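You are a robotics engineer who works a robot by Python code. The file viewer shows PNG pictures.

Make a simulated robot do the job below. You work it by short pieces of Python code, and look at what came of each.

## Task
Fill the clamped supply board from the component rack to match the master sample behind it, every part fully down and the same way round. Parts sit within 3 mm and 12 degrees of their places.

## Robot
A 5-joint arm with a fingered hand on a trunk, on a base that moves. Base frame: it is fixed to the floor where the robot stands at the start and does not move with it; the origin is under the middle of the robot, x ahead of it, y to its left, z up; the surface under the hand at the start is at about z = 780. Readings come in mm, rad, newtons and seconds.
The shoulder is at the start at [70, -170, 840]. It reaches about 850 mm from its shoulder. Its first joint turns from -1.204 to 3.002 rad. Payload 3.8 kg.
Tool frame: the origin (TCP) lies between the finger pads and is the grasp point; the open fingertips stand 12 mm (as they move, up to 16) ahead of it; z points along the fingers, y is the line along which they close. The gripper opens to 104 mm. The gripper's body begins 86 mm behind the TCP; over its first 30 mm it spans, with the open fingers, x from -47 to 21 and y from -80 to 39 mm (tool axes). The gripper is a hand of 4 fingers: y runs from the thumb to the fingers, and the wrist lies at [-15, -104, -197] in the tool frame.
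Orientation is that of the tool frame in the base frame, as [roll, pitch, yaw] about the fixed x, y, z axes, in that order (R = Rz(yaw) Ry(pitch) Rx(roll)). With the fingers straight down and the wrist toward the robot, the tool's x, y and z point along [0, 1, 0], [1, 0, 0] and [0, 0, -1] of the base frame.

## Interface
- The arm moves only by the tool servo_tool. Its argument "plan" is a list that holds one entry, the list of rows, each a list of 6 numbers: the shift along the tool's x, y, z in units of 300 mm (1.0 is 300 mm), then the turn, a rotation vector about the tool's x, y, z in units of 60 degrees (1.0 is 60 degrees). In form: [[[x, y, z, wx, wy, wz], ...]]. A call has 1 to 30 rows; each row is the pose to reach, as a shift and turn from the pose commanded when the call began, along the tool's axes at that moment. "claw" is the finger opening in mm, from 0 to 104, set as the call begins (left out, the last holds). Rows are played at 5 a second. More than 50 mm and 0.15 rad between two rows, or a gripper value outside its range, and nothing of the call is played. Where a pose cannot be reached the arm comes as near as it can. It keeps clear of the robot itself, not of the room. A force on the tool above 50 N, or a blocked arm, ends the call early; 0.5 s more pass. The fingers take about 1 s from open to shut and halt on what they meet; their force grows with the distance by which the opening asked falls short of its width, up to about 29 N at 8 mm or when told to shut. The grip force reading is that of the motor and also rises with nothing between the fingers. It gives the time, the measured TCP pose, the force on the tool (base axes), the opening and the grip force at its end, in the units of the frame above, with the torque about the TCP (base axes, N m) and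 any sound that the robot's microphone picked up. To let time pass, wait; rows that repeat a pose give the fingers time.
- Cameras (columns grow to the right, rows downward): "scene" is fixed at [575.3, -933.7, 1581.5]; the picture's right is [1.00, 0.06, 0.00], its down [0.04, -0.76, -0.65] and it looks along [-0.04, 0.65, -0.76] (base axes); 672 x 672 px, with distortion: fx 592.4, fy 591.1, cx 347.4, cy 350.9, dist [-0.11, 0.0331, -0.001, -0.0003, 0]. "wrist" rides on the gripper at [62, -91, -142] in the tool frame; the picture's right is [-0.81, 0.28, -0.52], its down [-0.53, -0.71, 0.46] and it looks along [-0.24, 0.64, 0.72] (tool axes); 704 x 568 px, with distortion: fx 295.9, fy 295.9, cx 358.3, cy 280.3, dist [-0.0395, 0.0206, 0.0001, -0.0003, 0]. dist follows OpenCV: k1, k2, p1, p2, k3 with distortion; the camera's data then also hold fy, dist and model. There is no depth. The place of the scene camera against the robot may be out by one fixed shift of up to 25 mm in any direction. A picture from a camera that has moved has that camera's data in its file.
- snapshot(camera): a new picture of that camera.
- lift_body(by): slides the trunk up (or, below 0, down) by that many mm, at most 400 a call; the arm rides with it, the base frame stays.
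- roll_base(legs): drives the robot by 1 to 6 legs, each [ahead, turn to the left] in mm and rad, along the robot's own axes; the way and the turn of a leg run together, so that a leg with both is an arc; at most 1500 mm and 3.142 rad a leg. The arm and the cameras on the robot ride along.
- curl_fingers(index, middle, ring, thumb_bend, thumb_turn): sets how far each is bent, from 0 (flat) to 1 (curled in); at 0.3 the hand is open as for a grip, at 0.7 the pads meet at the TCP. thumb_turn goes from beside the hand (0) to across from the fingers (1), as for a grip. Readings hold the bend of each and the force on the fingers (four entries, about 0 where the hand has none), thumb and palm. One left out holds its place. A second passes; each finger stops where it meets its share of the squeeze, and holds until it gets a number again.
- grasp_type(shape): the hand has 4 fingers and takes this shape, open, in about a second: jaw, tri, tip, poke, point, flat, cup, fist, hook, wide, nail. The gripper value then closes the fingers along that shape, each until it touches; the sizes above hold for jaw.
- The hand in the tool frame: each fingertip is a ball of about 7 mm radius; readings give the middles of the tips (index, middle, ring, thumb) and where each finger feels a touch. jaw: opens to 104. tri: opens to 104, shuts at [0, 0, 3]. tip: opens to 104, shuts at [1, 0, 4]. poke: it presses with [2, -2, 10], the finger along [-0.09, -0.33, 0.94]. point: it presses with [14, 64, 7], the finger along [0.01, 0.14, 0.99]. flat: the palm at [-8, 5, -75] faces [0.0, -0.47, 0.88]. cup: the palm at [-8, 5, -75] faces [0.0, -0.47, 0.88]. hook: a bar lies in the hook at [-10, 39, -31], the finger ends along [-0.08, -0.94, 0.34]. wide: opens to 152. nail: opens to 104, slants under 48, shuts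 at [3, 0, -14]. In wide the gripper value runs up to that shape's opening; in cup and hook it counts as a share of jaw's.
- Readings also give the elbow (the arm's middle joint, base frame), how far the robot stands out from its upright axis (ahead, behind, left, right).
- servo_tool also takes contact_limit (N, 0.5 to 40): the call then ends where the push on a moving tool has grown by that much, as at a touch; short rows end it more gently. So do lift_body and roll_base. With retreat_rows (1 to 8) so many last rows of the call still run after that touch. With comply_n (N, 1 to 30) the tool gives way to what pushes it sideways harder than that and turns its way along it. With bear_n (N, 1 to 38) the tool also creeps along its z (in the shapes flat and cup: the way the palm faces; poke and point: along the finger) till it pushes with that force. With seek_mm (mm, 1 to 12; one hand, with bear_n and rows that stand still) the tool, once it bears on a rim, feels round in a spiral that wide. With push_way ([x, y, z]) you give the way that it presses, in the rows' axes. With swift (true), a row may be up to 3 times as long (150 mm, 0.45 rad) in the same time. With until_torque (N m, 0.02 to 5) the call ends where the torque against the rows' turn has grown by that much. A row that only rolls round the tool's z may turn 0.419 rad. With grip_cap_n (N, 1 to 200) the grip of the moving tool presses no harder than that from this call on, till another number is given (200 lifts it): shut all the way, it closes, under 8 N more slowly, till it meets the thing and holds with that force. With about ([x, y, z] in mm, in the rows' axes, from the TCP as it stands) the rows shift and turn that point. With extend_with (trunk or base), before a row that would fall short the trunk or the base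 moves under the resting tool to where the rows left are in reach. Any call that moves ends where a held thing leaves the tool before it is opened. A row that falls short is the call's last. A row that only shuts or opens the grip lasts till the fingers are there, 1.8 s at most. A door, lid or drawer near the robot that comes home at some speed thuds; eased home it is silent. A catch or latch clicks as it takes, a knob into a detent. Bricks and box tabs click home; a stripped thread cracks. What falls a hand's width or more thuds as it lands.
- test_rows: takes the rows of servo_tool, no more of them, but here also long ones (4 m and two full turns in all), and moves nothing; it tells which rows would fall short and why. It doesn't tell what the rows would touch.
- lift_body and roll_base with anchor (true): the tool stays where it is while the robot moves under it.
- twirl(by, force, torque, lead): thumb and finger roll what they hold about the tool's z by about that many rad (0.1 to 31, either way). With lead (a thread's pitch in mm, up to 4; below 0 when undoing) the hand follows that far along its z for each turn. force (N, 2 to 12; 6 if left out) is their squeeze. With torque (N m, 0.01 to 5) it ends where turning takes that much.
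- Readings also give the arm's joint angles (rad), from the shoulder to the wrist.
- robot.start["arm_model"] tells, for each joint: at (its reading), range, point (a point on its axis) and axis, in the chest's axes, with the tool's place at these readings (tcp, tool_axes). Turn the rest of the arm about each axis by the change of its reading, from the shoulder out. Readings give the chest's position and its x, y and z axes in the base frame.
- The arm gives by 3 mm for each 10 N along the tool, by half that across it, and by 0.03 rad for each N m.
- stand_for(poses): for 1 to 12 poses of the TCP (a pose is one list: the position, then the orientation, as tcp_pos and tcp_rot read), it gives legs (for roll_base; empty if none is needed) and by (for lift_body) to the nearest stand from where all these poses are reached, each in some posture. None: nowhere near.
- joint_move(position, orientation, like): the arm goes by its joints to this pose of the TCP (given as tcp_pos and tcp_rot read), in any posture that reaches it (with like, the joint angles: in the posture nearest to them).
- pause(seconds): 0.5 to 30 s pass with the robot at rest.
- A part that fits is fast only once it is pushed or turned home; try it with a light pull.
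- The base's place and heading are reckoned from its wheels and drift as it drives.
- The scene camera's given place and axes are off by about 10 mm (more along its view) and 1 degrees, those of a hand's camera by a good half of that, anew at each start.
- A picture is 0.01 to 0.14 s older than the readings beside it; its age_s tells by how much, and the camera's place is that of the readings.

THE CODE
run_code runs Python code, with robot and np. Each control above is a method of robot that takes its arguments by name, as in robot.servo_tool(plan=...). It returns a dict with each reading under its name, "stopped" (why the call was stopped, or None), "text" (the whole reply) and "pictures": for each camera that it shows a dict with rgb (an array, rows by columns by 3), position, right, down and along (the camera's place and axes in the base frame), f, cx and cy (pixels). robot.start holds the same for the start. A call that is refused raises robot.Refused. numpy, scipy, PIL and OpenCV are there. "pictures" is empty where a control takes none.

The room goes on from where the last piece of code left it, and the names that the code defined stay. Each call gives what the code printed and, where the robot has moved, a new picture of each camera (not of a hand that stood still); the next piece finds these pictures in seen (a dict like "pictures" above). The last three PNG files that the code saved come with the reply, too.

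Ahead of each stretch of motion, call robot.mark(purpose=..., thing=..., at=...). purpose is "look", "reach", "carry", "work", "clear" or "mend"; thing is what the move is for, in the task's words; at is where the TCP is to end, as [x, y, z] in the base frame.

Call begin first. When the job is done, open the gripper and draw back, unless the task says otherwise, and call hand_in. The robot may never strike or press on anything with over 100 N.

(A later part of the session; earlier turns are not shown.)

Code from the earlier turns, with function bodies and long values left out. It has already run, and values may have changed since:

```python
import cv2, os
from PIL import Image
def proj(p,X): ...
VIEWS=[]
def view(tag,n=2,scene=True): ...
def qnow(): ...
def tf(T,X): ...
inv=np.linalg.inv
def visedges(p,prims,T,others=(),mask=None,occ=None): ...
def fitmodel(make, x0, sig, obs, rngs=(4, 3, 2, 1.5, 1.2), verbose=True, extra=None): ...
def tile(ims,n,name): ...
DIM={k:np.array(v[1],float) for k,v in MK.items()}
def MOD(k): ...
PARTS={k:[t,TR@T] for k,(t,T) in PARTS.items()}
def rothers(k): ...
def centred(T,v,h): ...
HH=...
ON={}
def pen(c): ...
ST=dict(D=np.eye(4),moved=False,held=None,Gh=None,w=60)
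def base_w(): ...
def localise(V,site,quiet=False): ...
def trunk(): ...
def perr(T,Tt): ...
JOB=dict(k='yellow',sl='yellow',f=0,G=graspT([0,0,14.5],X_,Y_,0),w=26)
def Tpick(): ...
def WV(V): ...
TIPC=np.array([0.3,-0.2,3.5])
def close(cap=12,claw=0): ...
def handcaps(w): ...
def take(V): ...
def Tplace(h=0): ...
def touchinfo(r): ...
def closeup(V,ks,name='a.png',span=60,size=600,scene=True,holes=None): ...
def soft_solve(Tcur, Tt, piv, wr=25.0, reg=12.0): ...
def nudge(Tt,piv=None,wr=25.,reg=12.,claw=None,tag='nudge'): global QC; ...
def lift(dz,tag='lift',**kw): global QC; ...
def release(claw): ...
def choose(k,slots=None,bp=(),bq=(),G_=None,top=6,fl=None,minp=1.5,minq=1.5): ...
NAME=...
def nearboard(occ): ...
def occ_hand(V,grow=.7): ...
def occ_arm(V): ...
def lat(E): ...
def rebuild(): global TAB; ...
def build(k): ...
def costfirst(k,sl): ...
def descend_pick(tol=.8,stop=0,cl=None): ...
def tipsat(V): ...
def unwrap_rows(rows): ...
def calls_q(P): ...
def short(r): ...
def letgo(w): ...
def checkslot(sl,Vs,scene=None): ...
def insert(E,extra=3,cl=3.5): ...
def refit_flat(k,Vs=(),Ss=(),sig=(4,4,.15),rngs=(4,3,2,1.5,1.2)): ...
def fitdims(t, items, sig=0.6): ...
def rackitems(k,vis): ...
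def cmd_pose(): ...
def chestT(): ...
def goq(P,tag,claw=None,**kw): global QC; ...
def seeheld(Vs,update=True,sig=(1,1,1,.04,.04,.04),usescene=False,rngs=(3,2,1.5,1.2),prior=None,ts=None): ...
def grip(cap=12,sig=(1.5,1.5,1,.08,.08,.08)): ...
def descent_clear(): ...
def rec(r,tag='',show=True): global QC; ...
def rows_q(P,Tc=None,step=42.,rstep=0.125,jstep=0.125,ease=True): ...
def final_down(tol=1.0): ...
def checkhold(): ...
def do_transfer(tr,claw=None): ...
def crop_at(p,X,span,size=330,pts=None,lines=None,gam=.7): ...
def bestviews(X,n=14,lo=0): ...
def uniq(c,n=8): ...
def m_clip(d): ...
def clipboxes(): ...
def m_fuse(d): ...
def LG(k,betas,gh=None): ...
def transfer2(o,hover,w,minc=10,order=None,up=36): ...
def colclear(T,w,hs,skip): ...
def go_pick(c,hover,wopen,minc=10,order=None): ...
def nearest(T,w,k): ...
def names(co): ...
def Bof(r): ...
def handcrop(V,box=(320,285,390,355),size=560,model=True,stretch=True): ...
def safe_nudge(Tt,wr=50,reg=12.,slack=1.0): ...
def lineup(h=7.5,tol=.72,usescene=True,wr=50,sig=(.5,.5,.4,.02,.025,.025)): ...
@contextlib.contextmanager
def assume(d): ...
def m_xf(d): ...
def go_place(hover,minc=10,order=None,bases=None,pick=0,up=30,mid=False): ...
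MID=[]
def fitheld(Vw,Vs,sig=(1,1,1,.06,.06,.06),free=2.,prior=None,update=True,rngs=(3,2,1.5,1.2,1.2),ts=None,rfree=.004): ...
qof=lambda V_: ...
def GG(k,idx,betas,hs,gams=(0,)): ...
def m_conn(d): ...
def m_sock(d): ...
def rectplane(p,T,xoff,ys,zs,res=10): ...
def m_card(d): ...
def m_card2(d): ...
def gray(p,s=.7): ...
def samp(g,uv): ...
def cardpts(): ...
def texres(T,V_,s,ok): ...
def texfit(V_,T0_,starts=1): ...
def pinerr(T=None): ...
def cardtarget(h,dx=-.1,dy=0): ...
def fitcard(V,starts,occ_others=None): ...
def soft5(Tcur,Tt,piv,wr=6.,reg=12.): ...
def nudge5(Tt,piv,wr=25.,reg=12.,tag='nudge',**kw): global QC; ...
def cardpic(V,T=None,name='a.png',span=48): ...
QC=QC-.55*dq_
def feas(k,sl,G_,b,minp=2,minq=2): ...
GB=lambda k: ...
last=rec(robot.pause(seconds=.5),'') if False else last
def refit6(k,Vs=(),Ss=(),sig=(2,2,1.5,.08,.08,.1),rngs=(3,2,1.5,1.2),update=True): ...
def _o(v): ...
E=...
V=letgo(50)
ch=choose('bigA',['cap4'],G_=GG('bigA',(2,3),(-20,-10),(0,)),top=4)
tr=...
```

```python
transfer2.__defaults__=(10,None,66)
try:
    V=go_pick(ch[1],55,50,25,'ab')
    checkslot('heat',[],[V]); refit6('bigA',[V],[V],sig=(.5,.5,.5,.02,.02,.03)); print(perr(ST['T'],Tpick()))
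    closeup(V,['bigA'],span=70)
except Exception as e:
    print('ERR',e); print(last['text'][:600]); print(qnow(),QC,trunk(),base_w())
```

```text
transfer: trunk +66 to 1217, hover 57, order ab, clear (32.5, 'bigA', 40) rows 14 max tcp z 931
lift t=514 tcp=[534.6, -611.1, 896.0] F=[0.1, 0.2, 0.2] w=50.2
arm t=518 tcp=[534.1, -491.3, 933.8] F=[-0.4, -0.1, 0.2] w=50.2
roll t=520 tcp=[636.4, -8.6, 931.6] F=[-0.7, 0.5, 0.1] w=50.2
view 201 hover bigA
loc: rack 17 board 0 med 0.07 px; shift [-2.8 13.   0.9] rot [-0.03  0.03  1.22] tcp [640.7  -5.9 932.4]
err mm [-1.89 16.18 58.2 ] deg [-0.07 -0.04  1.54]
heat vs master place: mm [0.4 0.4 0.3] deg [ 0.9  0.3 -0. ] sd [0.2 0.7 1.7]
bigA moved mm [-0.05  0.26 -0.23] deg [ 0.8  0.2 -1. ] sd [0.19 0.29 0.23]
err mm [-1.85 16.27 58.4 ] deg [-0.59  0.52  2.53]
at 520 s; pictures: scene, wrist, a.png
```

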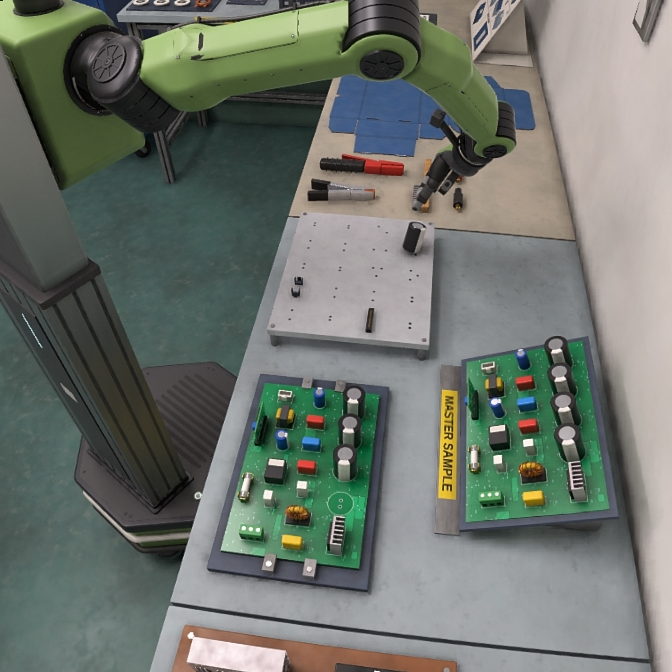

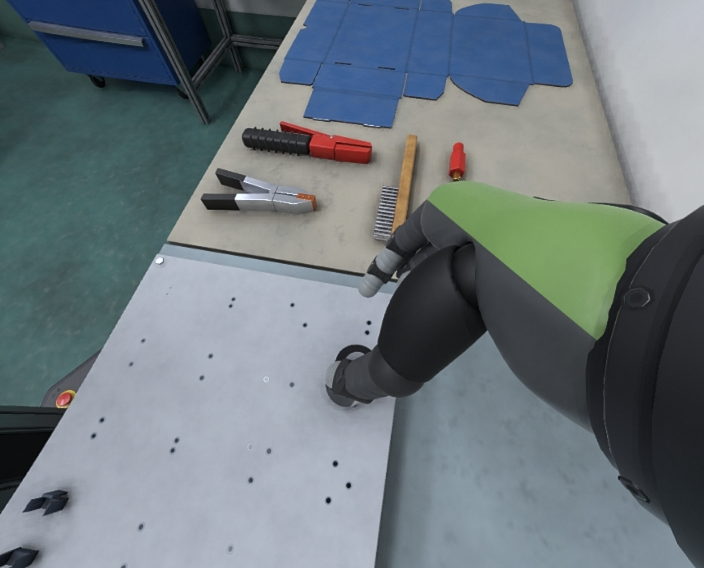

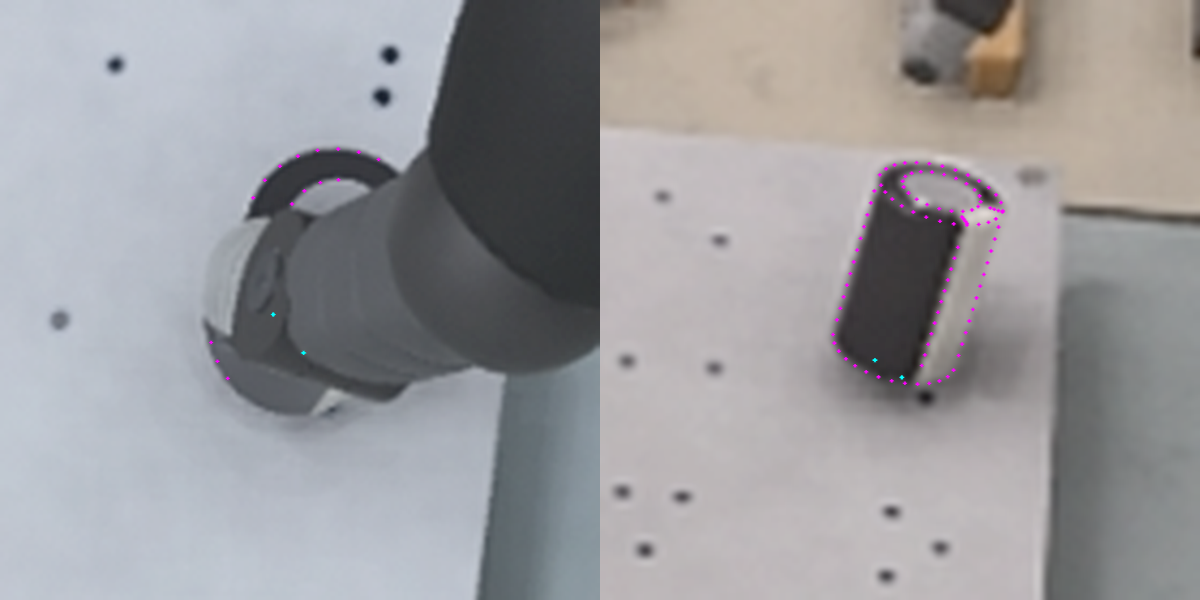

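```python
refit6('bigA',[VIEWS[168],VIEWS[169],VIEWS[179],VIEWS[191],V],[V],sig=(.5,.5,.5,.02,.02,.03))
cc=colclear(Tpick(),50,np.arange(0,55,3),[]); print({k:round(float(v),1) for k,v in cc.items() if v<30})
dq,dz=soft_solve(ST['T'],Tpick(),np.array(TIPC,float),80,8); print(dq.round(3),dz)
assert dz<-35
nudge(Tpick(),wr=80,reg=8); V=view('over bigA'); T=localise(V,'rack'); print(perr(T,Tpick()))
e=ST['T'][:3,3]-Tpick()[:3,3]
if np.hypot(e[0],e[1])<1.6:
    lift(-e[2],'down',contact_limit=2.5); V=view('at bigA'); T=localise(V,'rack'); print(perr(T,Tpick())); tipsat(V)
closeup(V,['bigA'],span=80)
```

```text
bigA moved mm [ 0.05 -0.25  0.23] deg [-0.8 -0.2  1. ] sd [0.04 0.03 0.05]
{'table': 20.0, 'rack': 20.0, 'bigA': 5.6}
[-0.03 -0.04 -0.01 -0.02 -0.03] -40.02597958690688
nudge dq [-27.1, -43.4, -4.7, -21.9, -25.8] got [-28.0, -44.0, -2.0, -26.0, -26.0] dz -40.0 F [0.1, -0.1, 1.0] 
view 202 over bigA
loc: rack 16 board 0 med 0.08 px; shift [ 0.  -1.1  0.2] rot [-0.05 -0.    0.01] tcp [642.  -21.9 913.8]
err mm [-0.6   0.17 39.6 ] deg [-0.04 -0.    0.01]
down t=524 tcp=[638.0, -22.7, 874.6] F=[0.2, -0.1, -0.2] w=50.2
view 203 at bigA
loc: rack 15 board 0 med 0.05 px; shift [-0.1 -1.  -0.4] rot [-0.03 -0.01 -0.01] tcp [642.7 -21.5 874.8]
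err mm [0.06 0.52 0.54] deg [-0.01 -0.09 -0.01]
   tips in part frame [[-16.2, 28.0, 41.7], [16.2, -28.0, 43.2]] above rack [37.  54.2] ff [0.0, 0.0, 0.0, 0.0, 0.0, 0.0]
at 524 s; pictures: scene, wrist, a.png
```

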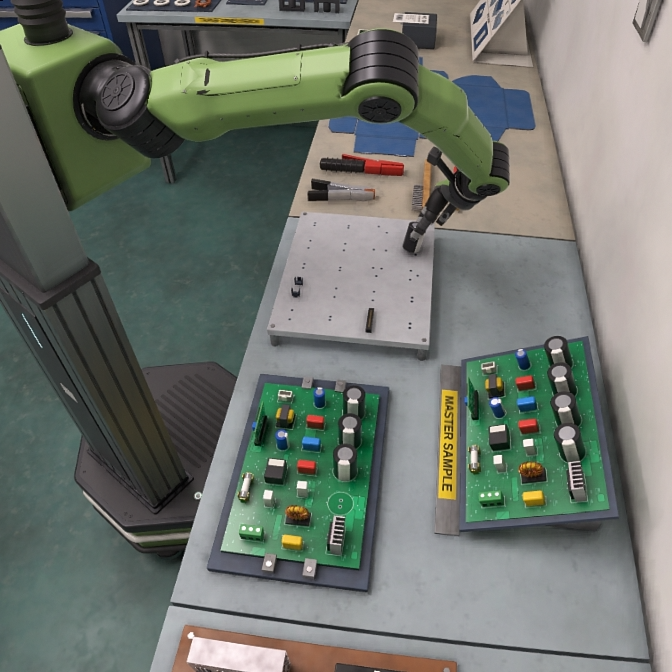

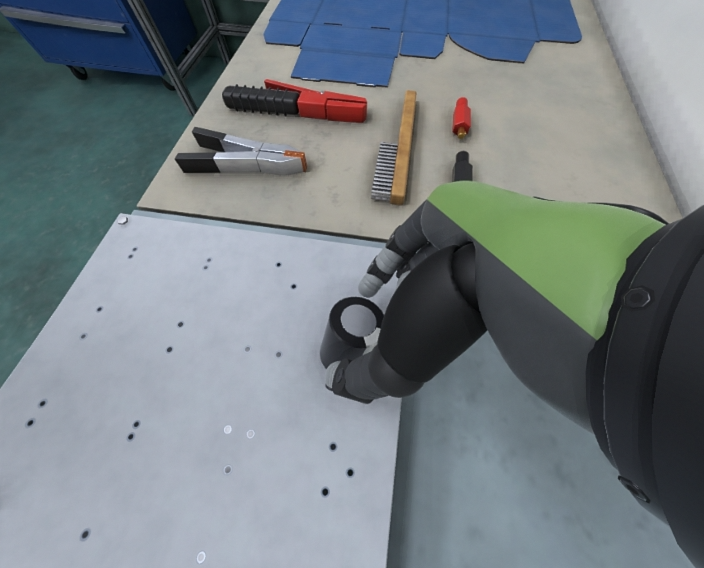

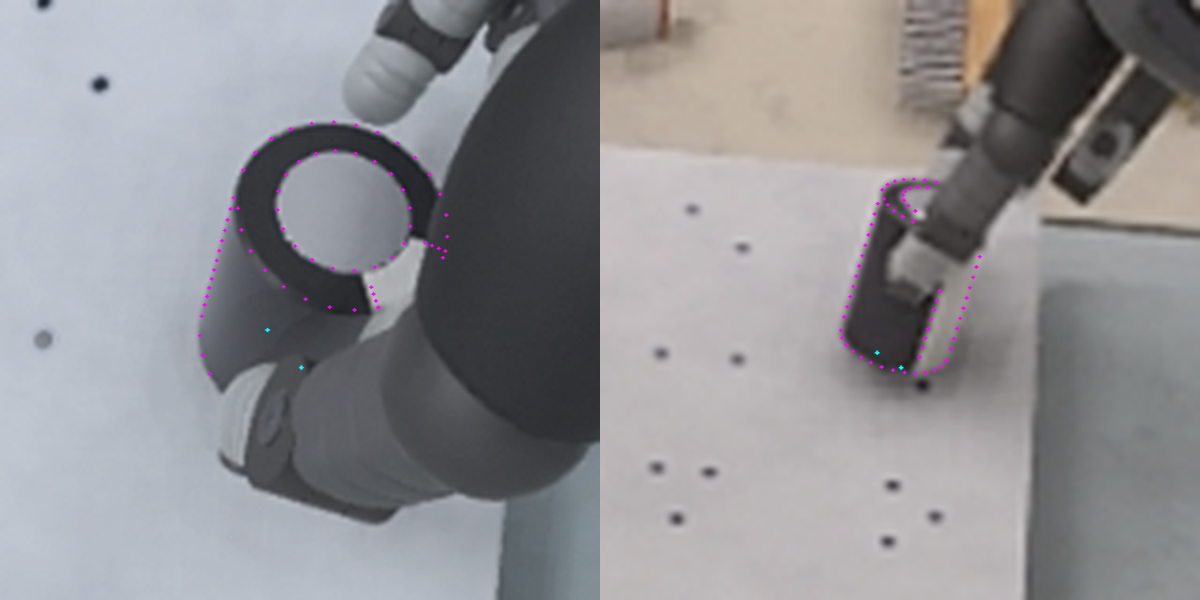

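```python
V=grip(16); print(last['finger forces'],last['gripper_width'])
closeup(V,['bigA'],span=80)
```

```text
close t=526 tcp=[638.0, -22.9, 874.4] F=[-0.4, 0.4, 0.1] w=29.4 EX {'mean force': [0.15, -0.1, 0.31]}
   tips [1.3, 20.3, 4.2] [-0.4, -24.4, 3.0] ff [10.3, 0.1, 0.0, 0.0, 10.0, 0.0] bend [0.59, 0.94, 0.96, 0.58, 1.0]
view 204 grip bigA
   n [55, 58] med px 0.12 inl 0.94
   in hand moved [-0.28 -1.75 -0.1 ] [-1.3  0.1 -0.1] sd [0.14 0.26 0.36] [0.5 0.2 1.1] gap [0.57 0.32]
   tips in part frame [[-12.7, 18.7, 41.6], [11.6, -18.9, 43.1]] above rack [40.4 51.5] ff [10.3, 0.1, 0.0, 0.0, 10.0, 0.0]
[10.3, 0.1, 0.0, 0.0, 10.0, 0.0] 29.4
at 526 s; pictures: scene, wrist, a.png
```

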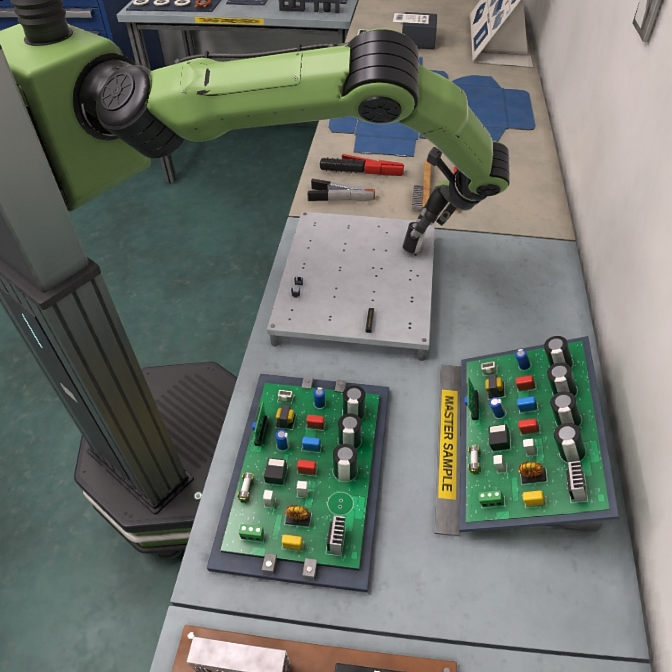

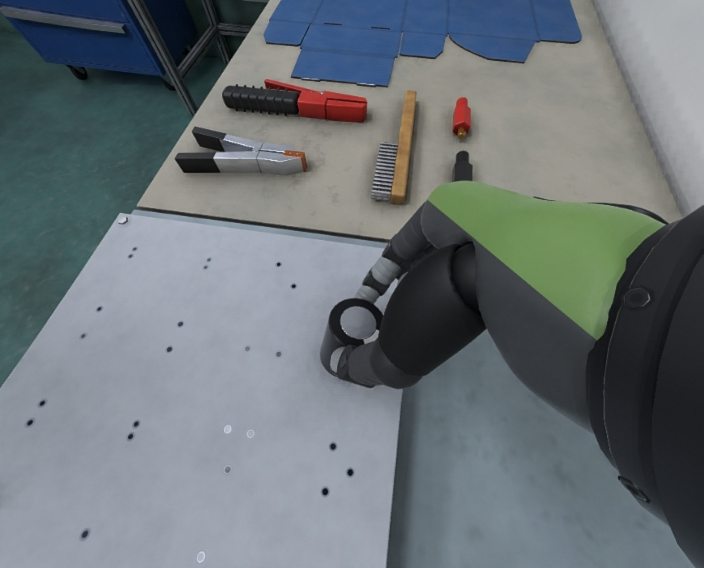

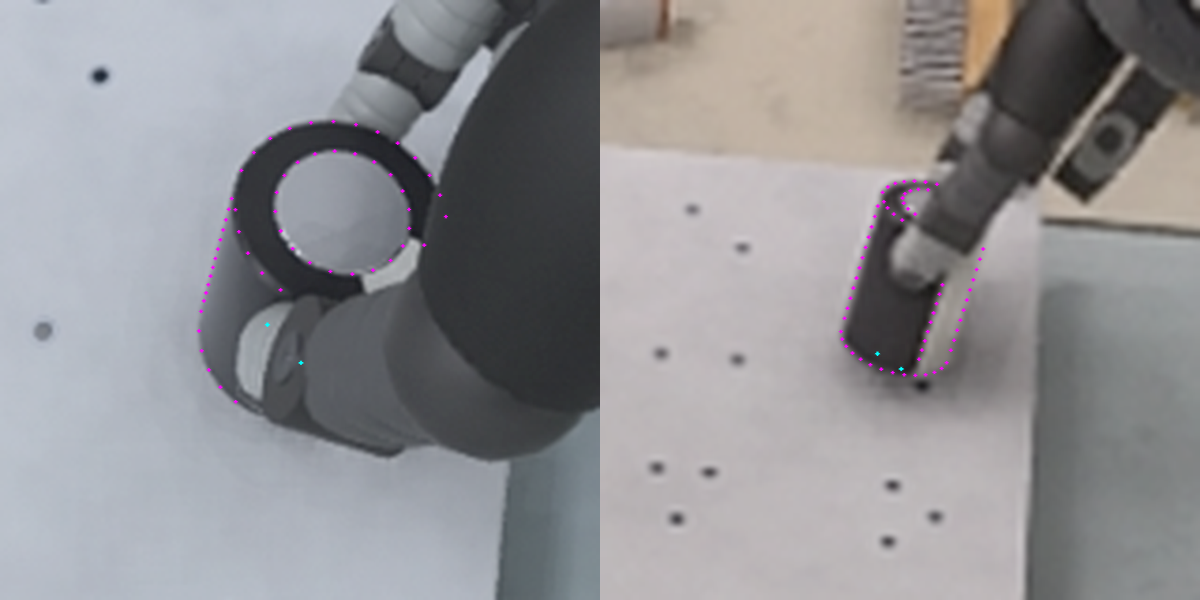

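```python
JOB['ts']=1.5
try:
    V=go_place(26,12,None,up=45,mid=True)
    seeheld([V],True,usescene=True,sig=(1,1,1,.05,.05,.05)); E=pinerr(); tipsat(V)
    PARTS['bigA'][1]=ST['T']@inv(ST['Gh'])
    closeup(V,['bigA'],span=90,holes=True)
except Exception as e:
    print('ERR',e); print(last['text'][:600]); print(qnow(),QC,trunk(),base_w())
```

```text
0 c4.2 base [  56. -137.] h9 q [-0.89  1.82  1.28  0.76  1.78] z1188 dq0.051 dz14 [[0.0, -0.81]]
1 c4.5 base [  56. -137.] h6 q [-0.86  1.9   1.32  0.76  1.83] z1162 dq0.052 dz15 [[0.0, -0.86]]
transfer: trunk +65 to 1245, hover 56, order ba, clear (15.2, 'bigT', 36) rows 4 max tcp z 940
   column {'table': 20.0, 'rack': 20.0}
lift t=527 tcp=[637.6, -24.5, 937.9] F=[0.0, 0.2, -0.5] w=28.0
view 205 mid lifted
roll t=530 tcp=[548.1, -471.4, 939.3] F=[0.5, -0.5, -1.6] w=28.3
view 206 mid turned
arm t=531 tcp=[539.8, -549.4, 900.9] F=[-0.1, 0.1, -0.8] w=27.9
view 207 mid high
lower t=532 tcp=[538.2, -550.3, 869.9] F=[0.1, -0.3, -0.5] w=28.4
view 208 hover slot cap4
loc: rack 20 board 93 med 0.09 px; shift [-8.5 -9.6  0.6] rot [-0.05  0.06 -1.22] tcp [ 539.  -558.5  870.6]
   n [55, 0] med px 0.21 inl 0.78
   in hand moved [ 0.55  0.18 -0.72] [0.6 0.7 1.8] sd [0.2  0.34 0.48] [0.5 0.4 1.4] gap [ 0.39 -1.15]
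   pins off (slot frame) [[-4.88, -0.91, 25.69], [-4.88, -1.02, 25.73]] tilt/yaw [-1.5 -0.3 -0.6]
   tips in part frame [[-12.8, 18.4, 41.2], [9.6, -18.3, 43.0]] above rack [40.3 43.2] ff [15.1, 0.0, 0.1, 0.0, 15.1, 0.0]
at 532 s; pictures: scene, wrist, a.png
```

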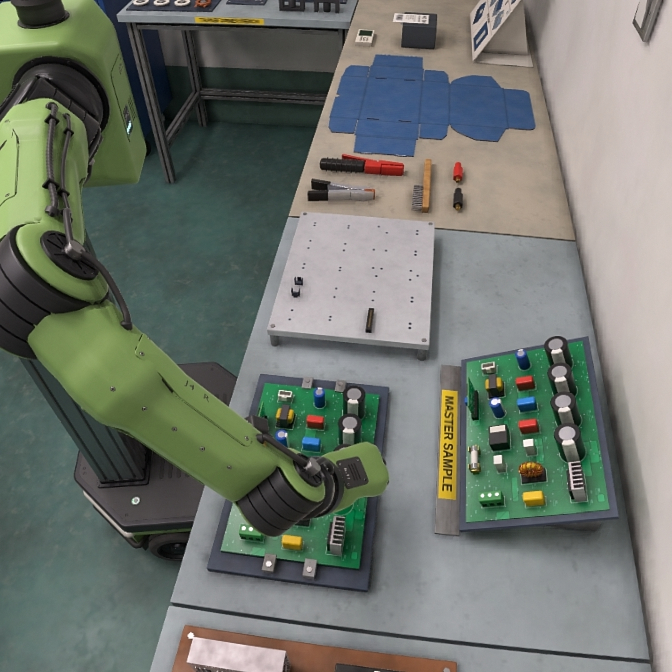

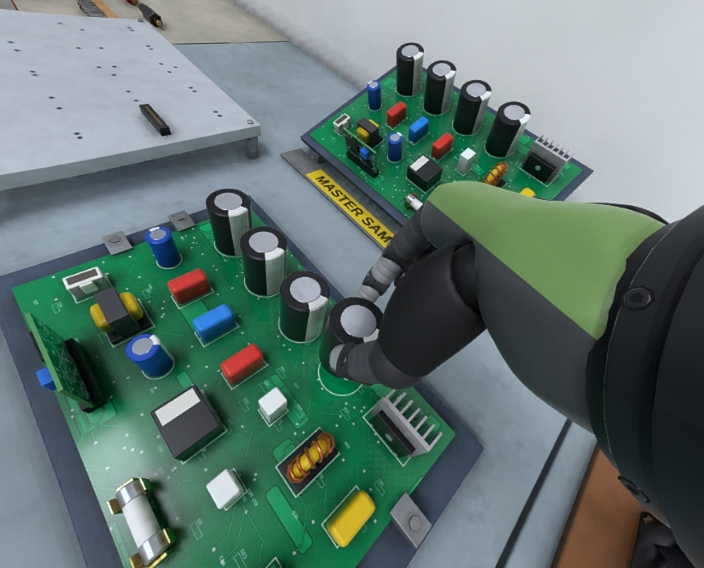

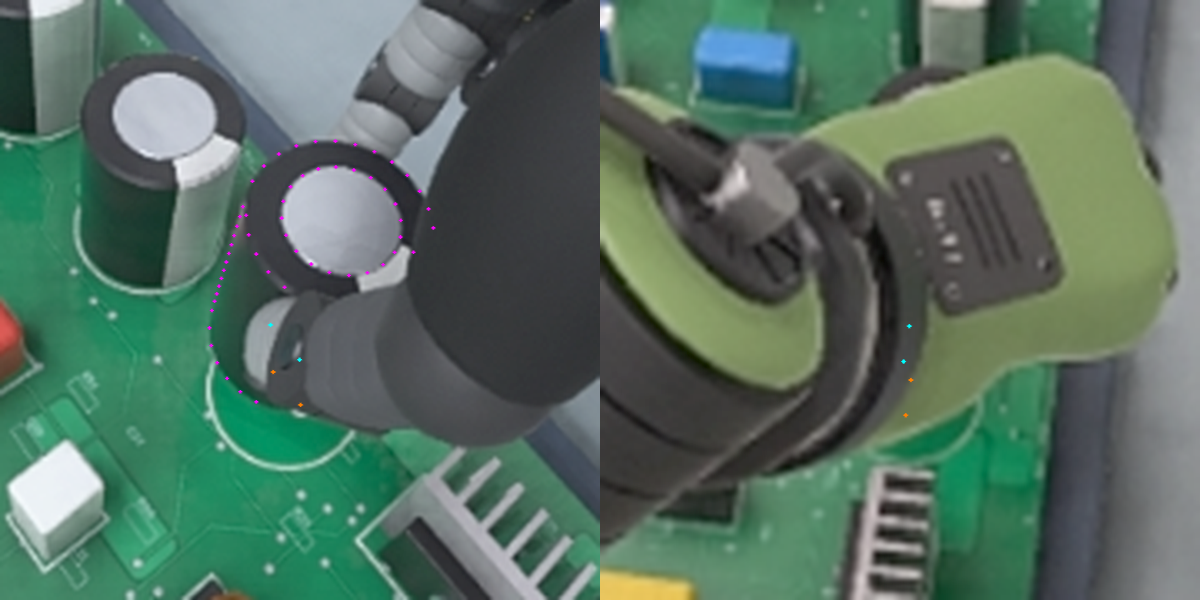

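```python
Gs=ST['Gh'].copy()
for Vw,Vs in [([MID[0]],[MID[0]]),([MID[1]],[MID[1]]),([V],[]),([V,MID[0],MID[1]],[MID[0],MID[1]])]:
    ST['Gh']=Gs.copy(); fitheld(Vw,Vs,sig=(1,1,1,.05,.05,.05)); E=pinerr()
for v in MID+[V]: print(v['tag'],v['r']['fingertips'][0],v['r']['fingertips'][3],v['r']['finger forces'])
```

```text
n [55, 61] med px 0.08 inl 0.94
   moved [-0.37  0.02  0.03] [-0.5 -0.8 -0.8] sd [0.17 0.32 0.47] [0.5 0.2 1.1] gap [ 0.39 -0.5 ] view shifts [ 0.   0.1 -0.2]
   pins off (slot frame) [[-4.37, 0.08, 25.48], [-4.37, 0.07, 25.57]] tilt/yaw [-0.5 -0.5 -0.1]
   n [56, 0] med px 0.16 inl 0.89
   moved [ 0.35 -0.11 -0.24] [ 0.1  0.4 -0.2] sd [0.2  0.35 0.49] [0.6 0.3 1.6] gap [ 0.49 -0.49] view shifts [0. 0. 0.]
   pins off (slot frame) [[-5.3, -1.29, 26.06], [-5.3, -1.36, 26.05]] tilt/yaw [-1.7  0.1 -0.4]
   n [55] med px 0.20 inl 0.80
   moved [ 0.08 -0.14 -0.23] [-0.1 -0.   0.3] sd [0.2  0.34 0.48] [0.5 0.3 1.3] gap [ 0.53 -1.3 ] view shifts []
   pins off (slot frame) [[-4.8, -0.97, 25.92], [-4.8, -1.13, 25.98]] tilt/yaw [-1.4 -0.3 -0.9]
   n [56, 57, 56, 61, 0] med px 0.23 inl 0.75
   moved [ 0.11 -0.29 -0.39] [ 0.1 -0.1 -0.4] sd [0.14 0.24 0.34] [0.4 0.2 1. ] gap [ 0.68 -0.66] view shifts [ 0.5 -0.3 -0.4  0.   0.   0. ]
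   pins off (slot frame) [[-4.7, -1.09, 26.09], [-4.7, -1.14, 26.14]] tilt/yaw [-1.4 -0.3 -0.3]
mid lifted [1.3, 20.3, 4.2] [0.3, -23.4, 2.8] [15.7, 0.1, 0.0, 0.1, 15.6, 0.0]
mid turned [1.3, 20.3, 4.2] [1.6, -23.5, 3.6] [15.4, 0.0, 0.1, 0.1, 15.2, 0.0]
mid high [1.3, 20.3, 4.2] [1.1, -23.2, 2.9] [14.4, 0.0, 0.1, 0.1, 14.4, 0.0]
hover slot cap4 [1.3, 20.3, 4.2] [2.2, -22.7, 2.6] [15.1, 0.0, 0.1, 0.0, 15.1, 0.0]
at 532 s; pictures: none, as the robot has not moved
```

```python
ST['Gh']=Gs.copy(); fitheld([V,MID[2]],[],sig=(.7,.7,.5,.03,.03,.03)); E=pinerr()
V,E=lineup(sig=(.4,.4,.3,.015,.015,.02))
PARTS['bigA'][1]=ST['T']@inv(ST['Gh'])
closeup(V,['bigA'],span=70,holes=True); tipsat(V); print(V['r']['fingertips'])
```

```text
n [54, 56] med px 0.28 inl 0.82
   moved [-0.18 -0.17 -0.13] [-0.  -0.  -0.4] sd [0.14 0.22 0.32] [0.5 0.3 1.3] gap [ 0.57 -0.86] view shifts []
   pins off (slot frame) [[-4.66, -0.87, 25.75], [-4.66, -0.92, 25.79]] tilt/yaw [-1.4 -0.2 -0.3]
   descent clearance {}
nudge dq [9.9, -18.3, -9.5, 7.1, -25.7] got [14.0, -22.0, -9.0, 7.0, -28.0] dz -18.3 F [-0.2, 0.4, -0.6] 
down t=534 tcp=[536.5, -554.3, 852.4] F=[-0.1, -0.2, -1.0] w=28.4
view 209 over cap4
loc: rack 15 board 95 med 0.10 px; shift [ 0.8 -0.8 -0.5] rot [0.02 0.04 0.05] tcp [ 538.7 -563.3  852.2]
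   n [55, 0] med px 0.14 inl 0.91
   in hand moved [ 0.16  0.07 -0.02] [0.1 0.  0.1] sd [0.12 0.18 0.24] [0.4 0.2 0.9] gap [ 0.49 -1.24]
   pins off (slot frame) [[-0.15, 0.33, 7.4], [-0.15, 0.27, 7.39]] tilt/yaw [-0.   0.  -0.3]
   tips in part frame [[-12.8, 18.5, 41.0], [9.4, -18.4, 42.9]] above rack [22.4 24.2] ff [15.0, 0.0, 0.0, 0.1, 15.1, 0.1]
[[1.3, 20.3, 4.2], [-7.9, -2.1, -58.0], [-25.9, -3.6, -65.4], [2.2, -22.7, 2.6]]
at 534 s; pictures: scene, wrist, a.png
```

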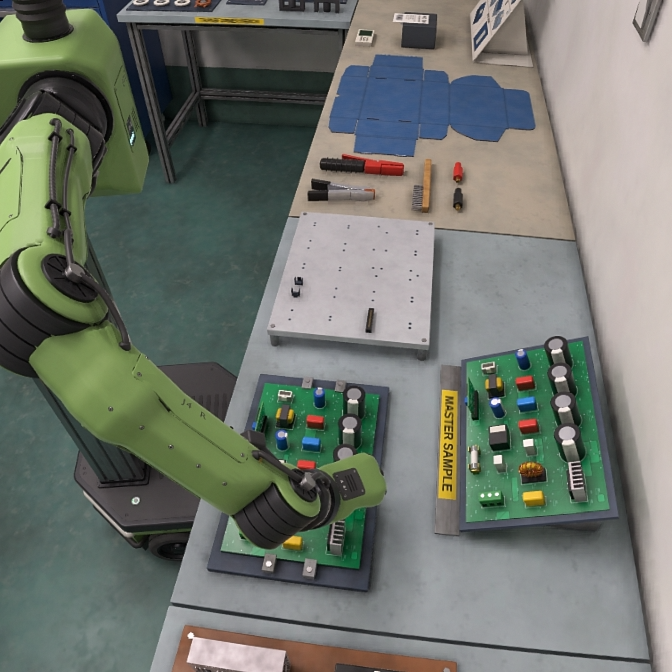

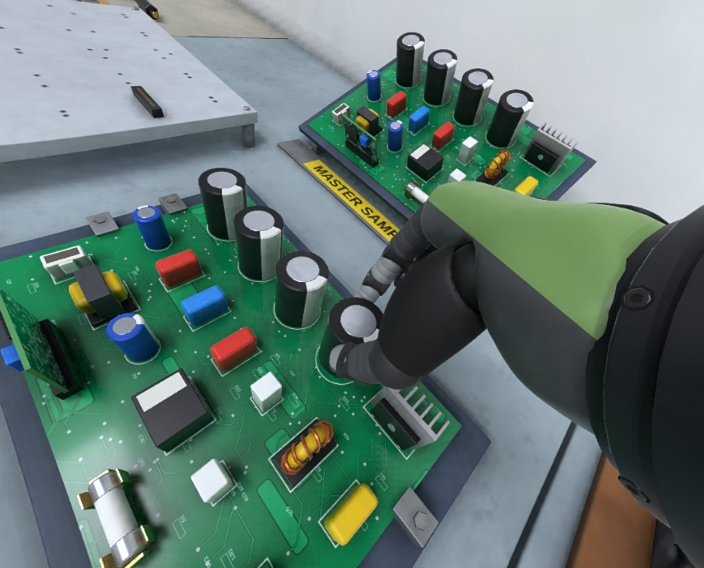

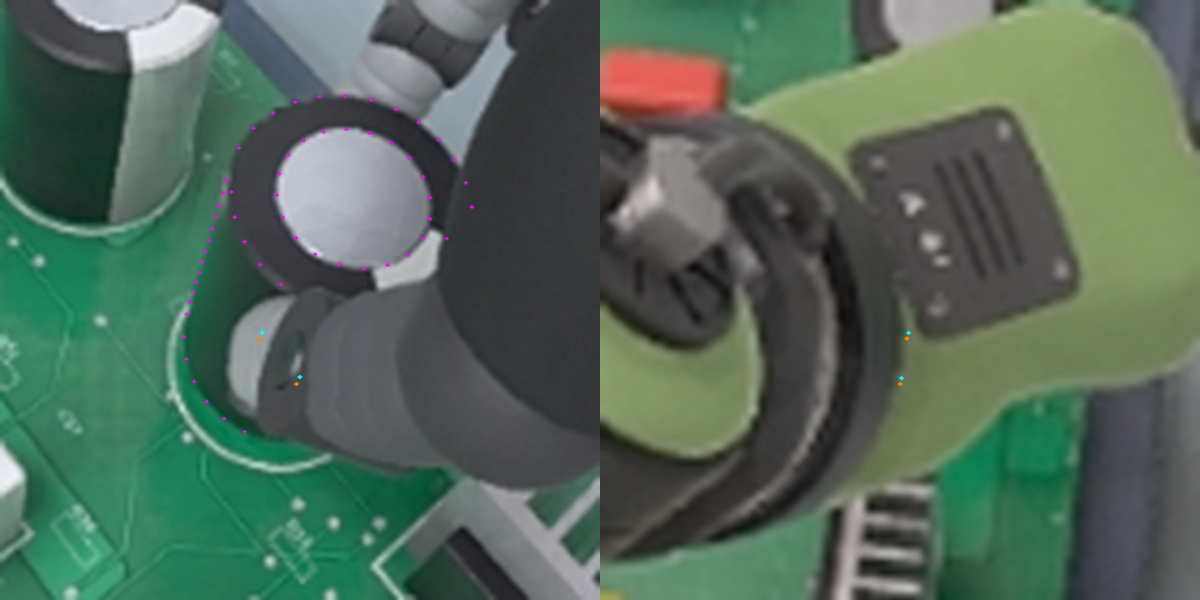

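```python
V,E=insert(E,extra=3,cl=6); print(last.get('heard'),last['stopped'],last['contact_force'])
PARTS['bigA'][1]=ST['T']@inv(ST['Gh'])
closeup(V,['bigA'],span=70,holes=True,scene=False); tipsat(V)
```

```text
insert t=535 tcp=[538.9, -554.1, 844.7] F=[-1.0, -0.8, 2.6] w=28.3 STOPPED: the force on the tool changed by as much as was asked; the commanded p EX {'heard': 'snap'}
view 210 in cap4
   pins off (slot frame) [[-0.08, 0.28, 0.2], [-0.08, 0.26, 0.14]] tilt/yaw [-0.3  0.4 -0.1]
   n [48, 0] med px 0.14 inl 0.85
   in hand moved [ 0.35 -0.24  0.3 ] [-0.  -0.3 -0.8] sd [0.22 0.48 0.61] [0.8 0.3 1.3] gap [0.71 0.39]
snap the force on the tool changed by as much as was asked; the commanded pose is now the measured one [-1.0, -0.8, 2.6]
   tips in part frame [[-12.8, 18.5, 41.0], [10.3, -20.1, 42.6]] above rack [15.1 16.8] ff [14.7, 0.1, 0.1, 0.0, 15.6, 0.0]
at 535 s; pictures: scene, wrist, a.png
```

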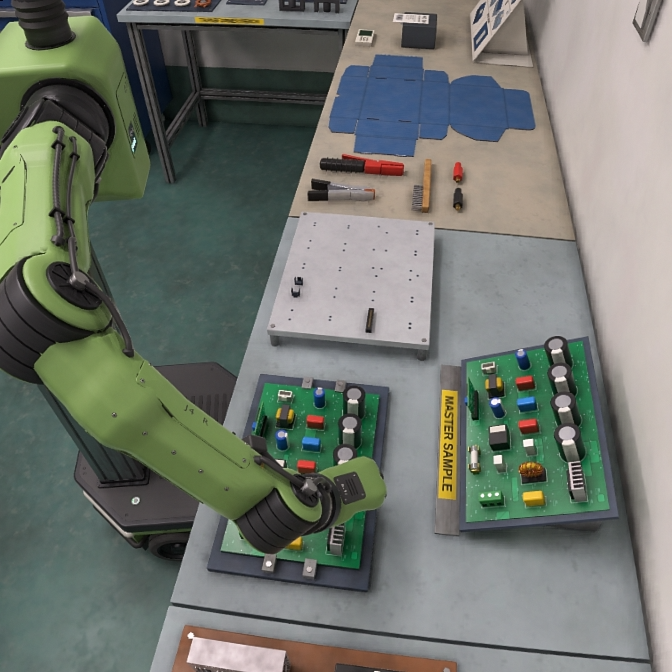

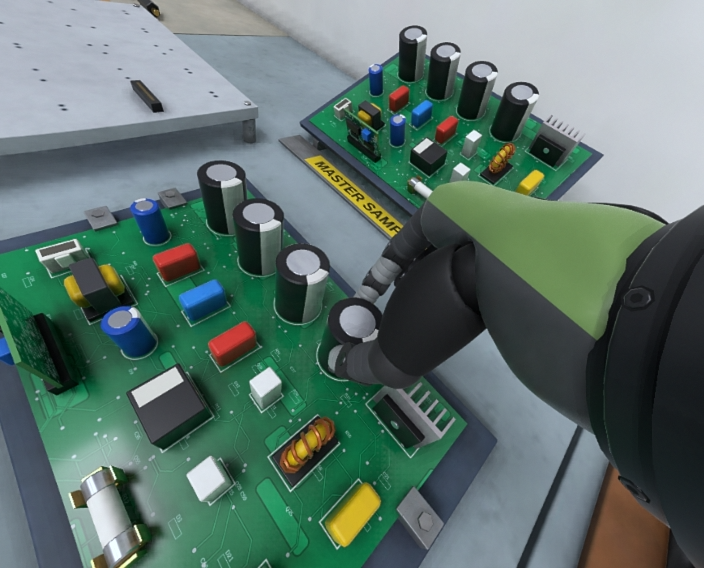

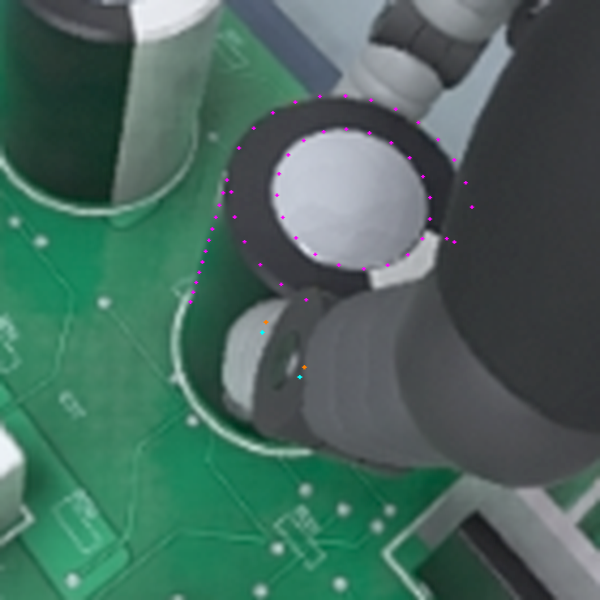

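```python
robot.mark(purpose='clear',thing=NAME['bigA'],at=(ST['T'][:3,3]+[0,0,110]).round().tolist())
release(48); V=view('released cap4'); localise(V,'board',True); checkslot('cap4',[V],[V])
cc=colclear(ST['T'],48,np.arange(0,110,5),[]); print({k:round(float(v),1) for k,v in cc.items() if v<30})
assert min(cc.values())>2
lift(110,'up'); V=view('above board'); localise(V,'board')
```

```text
open t=537 tcp=[538.4, -553.3, 843.7] F=[0.2, -0.2, -0.4] w=47.8 EX {'mean force': [-0.34, 0.22, 0.77]}
view 211 released cap4
cap4 vs master place: mm [ 0.  -0.1  0.1] deg [ 0.   0.1 -3. ] sd [0.4 0.6 0.9]
{'table': 20.0, 'rack': 20.0, 'toroid': 16.5, 'heat': 20.6, 'whiteL': 26.8, 'bigA': 3.9, 'bigT': 22.1}
up t=539 tcp=[539.2, -553.4, 953.6] F=[0.9, 0.5, 0.2] w=47.7
view 212 above board
loc: rack 25 board 107 med 0.08 px; shift [-0.2 -0.2 -0.1] rot [0.01 0.04 0.02] tcp [ 539.1 -563.6  953.9]
at 539 s; pictures: scene, wrist
```

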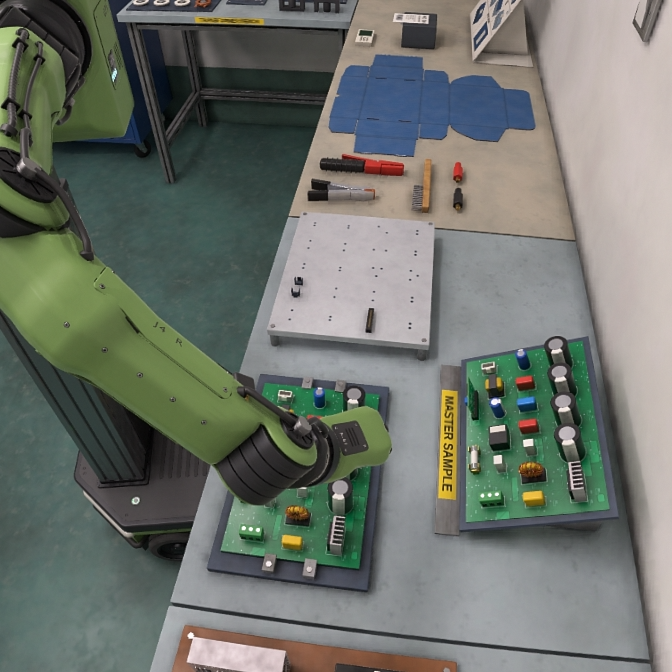

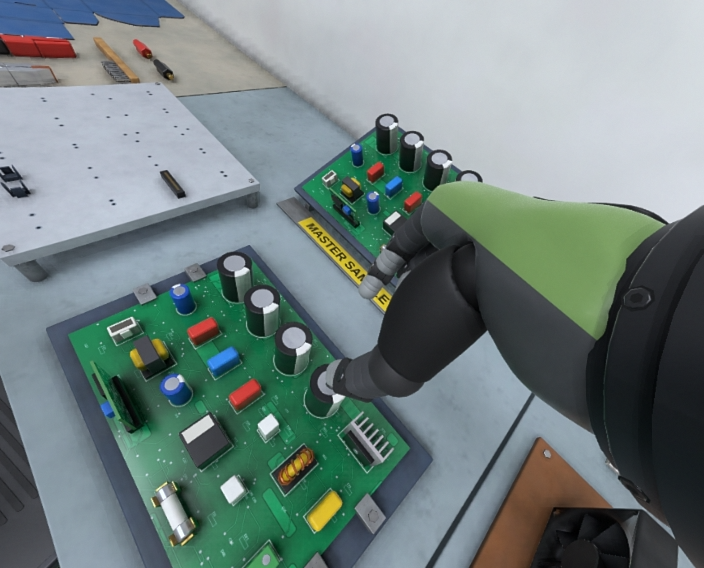

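```python
print(len(ON),ON)
for sl in ON:
    late=sl in('cap4',)
    Vs=[VIEWS[i] for i in ((211,212) if late else (212,208,200,197) if sl!='heat' else (212,208,211))]
    Ss=[VIEWS[212]] if late else [VIEWS[204]]
    k=ON[sl]; X=tf(PARTS[k][1],[0,0,HH[PARTS[k][0]]]).ravel()
    ok=[]
    for v in Vs:
        u=proj(WV(v),X)[0]
        if 20<u[0]<684 and 20<u[1]<548: ok.append(v)
    try: checkslot(sl,ok,Ss)
    except Exception as e: print(sl,'ERR',e)
```

```text
20 {'yellow': 'yellow', 'cap1': 'bigB', 'blueC': 'blue2', 'term': 'term', 'toroid': 'toroid', 'red2': 'redA', 'whiteC': 'whiteL', 'fuse': 'fuse', 'relay': 'relay', 'red1': 'redB', 'bluef': 'bluef', 'xfmr': 'xfmr', 'blueB': 'blue1', 'whiteB': 'whiteS', 'conn': 'conn', 'card': 'card', 'cap3': 'bigT', 'cap2': 'bigC', 'heat': 'heat', 'cap4': 'bigA'}
yellow vs master place: mm [-0.2 -0.6  0.6] deg [ 0.3  0.3 -0.3] sd [0.1 0.1 0.1]
cap1 vs master place: mm [ 0.2 -0.1  0.3] deg [ 0.2 -0.2  0.7] sd [0.2 0.1 0.1]
blueC vs master place: mm [ 0.3  0.1 -0.1] deg [-0.5 -2.5 -0.1] sd [0.2 0.  0.1]
term vs master place: mm [-0.2  0.8  0.3] deg [-1.1 -0.9  1.4] sd [0.1 0.2 0.3]
toroid vs master place: mm [-0.  -0.8  1.5] deg [0.7 0.2 0.6] sd [0.1 0.1 0.1]
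red2 vs master place: mm [-0.3  0.4  0.4] deg [-0.4  1.1  1.7] sd [0.1 0.2 0.2]
whiteC vs master place: mm [0.1 0.4 0.1] deg [ 1.5 -1.2  2.1] sd [0.1 0.1 0.1]
fuse vs master place: mm [ 0.2  0.3 -0. ] deg [-1.6 -0.   0.4] sd [0.2 0.  0.1]
relay vs master place: mm [-0.1  0.6 -0.3] deg [0.8 0.2 0.2] sd [0.  0.1 0.1]
red1 vs master place: mm [ 0.  -0.5  0.2] deg [ 0.6 -0.7  0.8] sd [0.1 0.2 0.2]
bluef vs master place: mm [-0.1 -0.2  0.3] deg [ 0.3 -1.   0.8] sd [0.1 0.2 0.2]
xfmr vs master place: mm [-0.2  0.1  0.1] deg [ 0.6 -0.3 -0.7] sd [0.  0.1 0.1]
blueB vs master place: mm [0.5 0.1 0.1] deg [ 1.1 -0.4  1.8] sd [0.  0.1 0.1]
whiteB vs master place: mm [0.  0.2 0.2] deg [-1.3 -1.8  0.2] sd [0.1 0.1 0.1]
conn vs master place: mm [ 0.3  0.1 -0.2] deg [-0.6 -0.8 -1.8] sd [0.1 0.2 0.1]
card vs master place: mm [ 0.6  0.4 -0. ] deg [0.2 0.6 0.2] sd [0.  0.1 0.1]
cap3 vs master place: mm [ 0.2 -0.1  0.3] deg [ 0.3 -0.   1.2] sd [0.1 0.1 0.1]
cap2 vs master place: mm [-0.1  0.   0.1] deg [0.6 0.8 0.3] sd [0.1 0.1 0.1]
heat vs master place: mm [0.2 0.2 0. ] deg [0.1 0.7 0.4] sd [0.1 0.  0.2]
cap4 vs master place: mm [0. 0. 0.] deg [ 0.1 -0.1 -1.3] sd [0.1 0.1 0.2]
at 539 s; pictures: none, as the robot has not moved
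```

```python
print(DIM['toroid'],MOD('toroid'))
def crops(k,idx,name,spans,h=None):
    ims=[]
    for i,sp in zip(idx,spans):
        v=VIEWS[i]; p=WV(v); t,T=PARTS[k]; c=proj(p,tf(T,[0,0,HH[t]*.6 if h is None else h]))[0].astype(int); box=(c[0]-sp,c[1]-sp,c[0]+sp,c[1]+sp); s=500/(2*sp)
        im=np.array(Image.fromarray(p['rgb']).crop(box).resize((500,500),Image.LANCZOS)); im=(255*(im/255.)**.7).astype(np.uint8)
        uv,n,wt=visedges(p,MOD(t),T,rothers(k),None,occ_hand(v))
        for u in uv[wt>0]:
            q_=((u+.5-box[:2])*s-.5)*16; cv2.circle(im,(int(q_[0]),int(q_[1])),18,(255,0,255),-1,cv2.LINE_AA,4)
        ims.append(im)
    tile(ims,3,name)
crops('toroid',(175,178,197,200,211,212),'a.png',(110,100,45,50,55,36))
```

```text
[16.8   9.52  3.06 20.12 16.28  5.13] [{'t': 'box', 'c': array([0.  , 0.  , 1.53]), 'h': array([16.8 ,  9.52,  1.53]), 'r': 0, 'edge': True}, {'t': 'cyl', 'c': array([ 0.  ,  0.  , 20.12]), 'ax': 1, 'R': np.float64(16.280557245318533), 'L': np.float64(5.133352141551709), 'r': 4.8, 'edge': True}]
at 539 s; pictures: a.png
```

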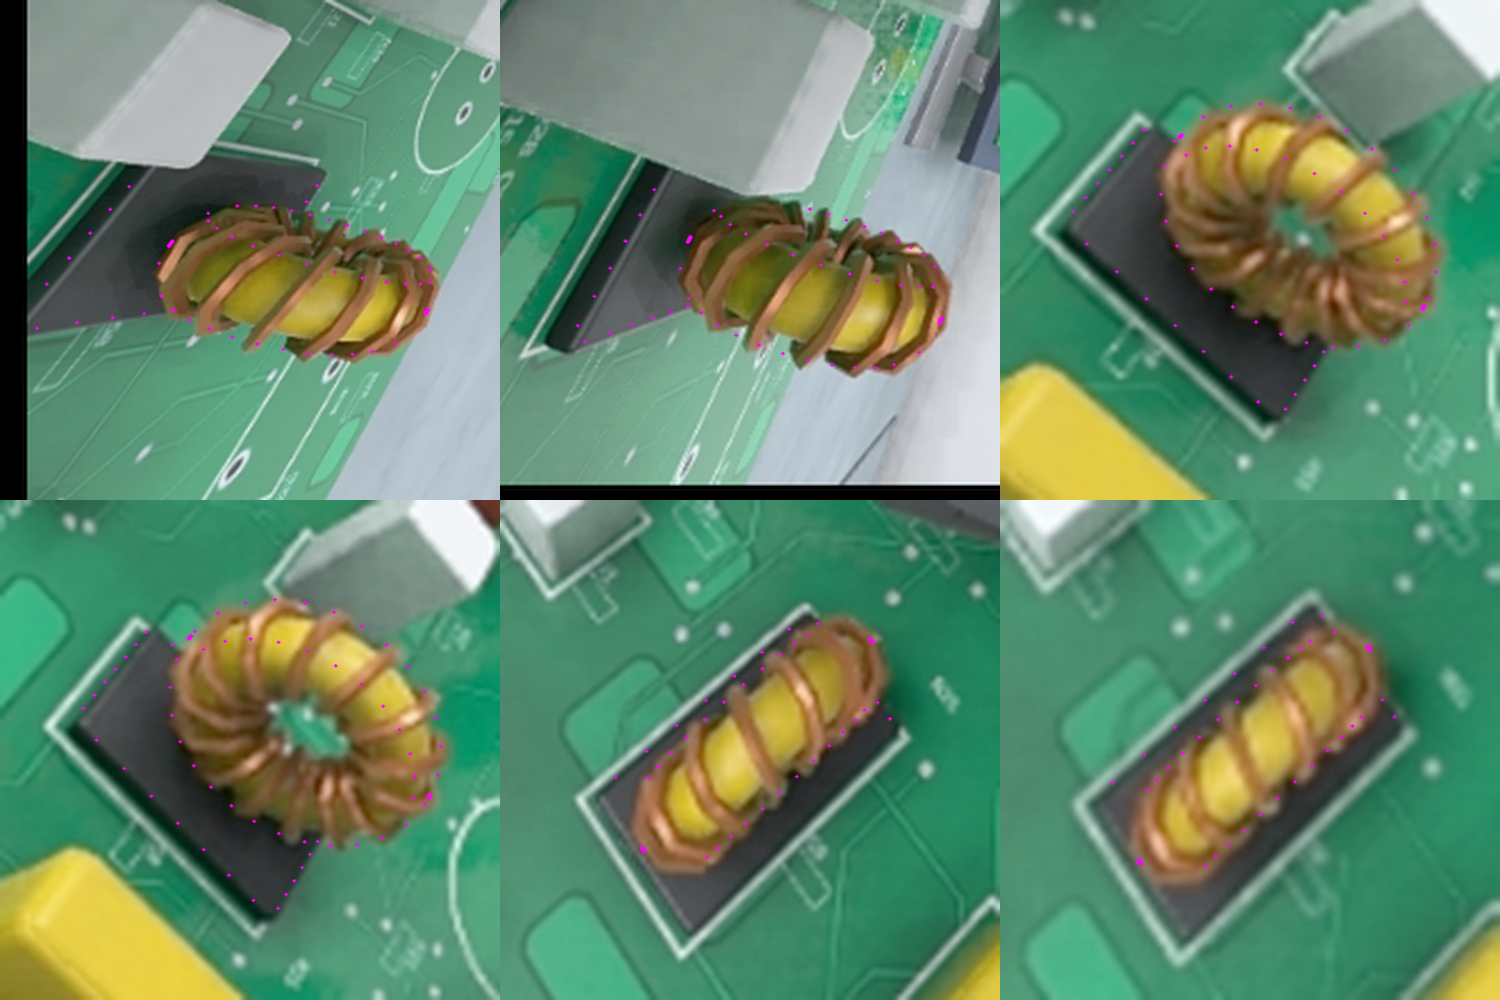

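```python
k='toroid'; t,T=PARTS[k]; pr=MOD(t)[:1]; ring=[dict(MOD(t)[1],R=18.5,L=7.)]
obs=[dict(p=WV(VIEWS[i]),occ=occ_hand(VIEWS[i],1.5),others=rothers(k)+[(ring,T)]) for i in (175,176,178,197,200)]
x,sd,_=fitmodel(lambda x:(pr,[centred(T,x,1.5)]*len(obs)),np.zeros(6),(1.5,1.5,2,.04,.04,.08),obs,(3,2,1.5,1.2),True)
print('toroid base mm',x[:3].round(2),'deg',np.degrees(x[3:]).round(1),'sd',sd[:3].round(2))
im=VIEWS[204]['s']['rgb']
a=np.array(Image.fromarray(im).crop((205,370,395,590)).resize((760,880),Image.LANCZOS)); b=np.array(Image.fromarray(im).crop((445,320,635,540)).resize((760,880),Image.LANCZOS))
Image.fromarray(np.hstack([a,b])).save('a.png')
im=VIEWS[212]['w']['rgb']
Image.fromarray(im).crop((40,230,440,568)).resize((1200,1014),Image.LANCZOS).save('b.png')
im=VIEWS[211]['w']['rgb']
Image.fromarray(im).crop((300,15,610,230)).resize((1240,860),Image.LANCZOS).save('c.png')
```

```text
n [8, 10, 10, 16, 19] med px 0.12 inl 0.97
toroid base mm [ 0.6  -0.34  0.1 ] deg [-0.   0.1  0.6] sd [0.09 0.09 0.1 ]
at 539 s; pictures: a.png, b.png, c.png
```

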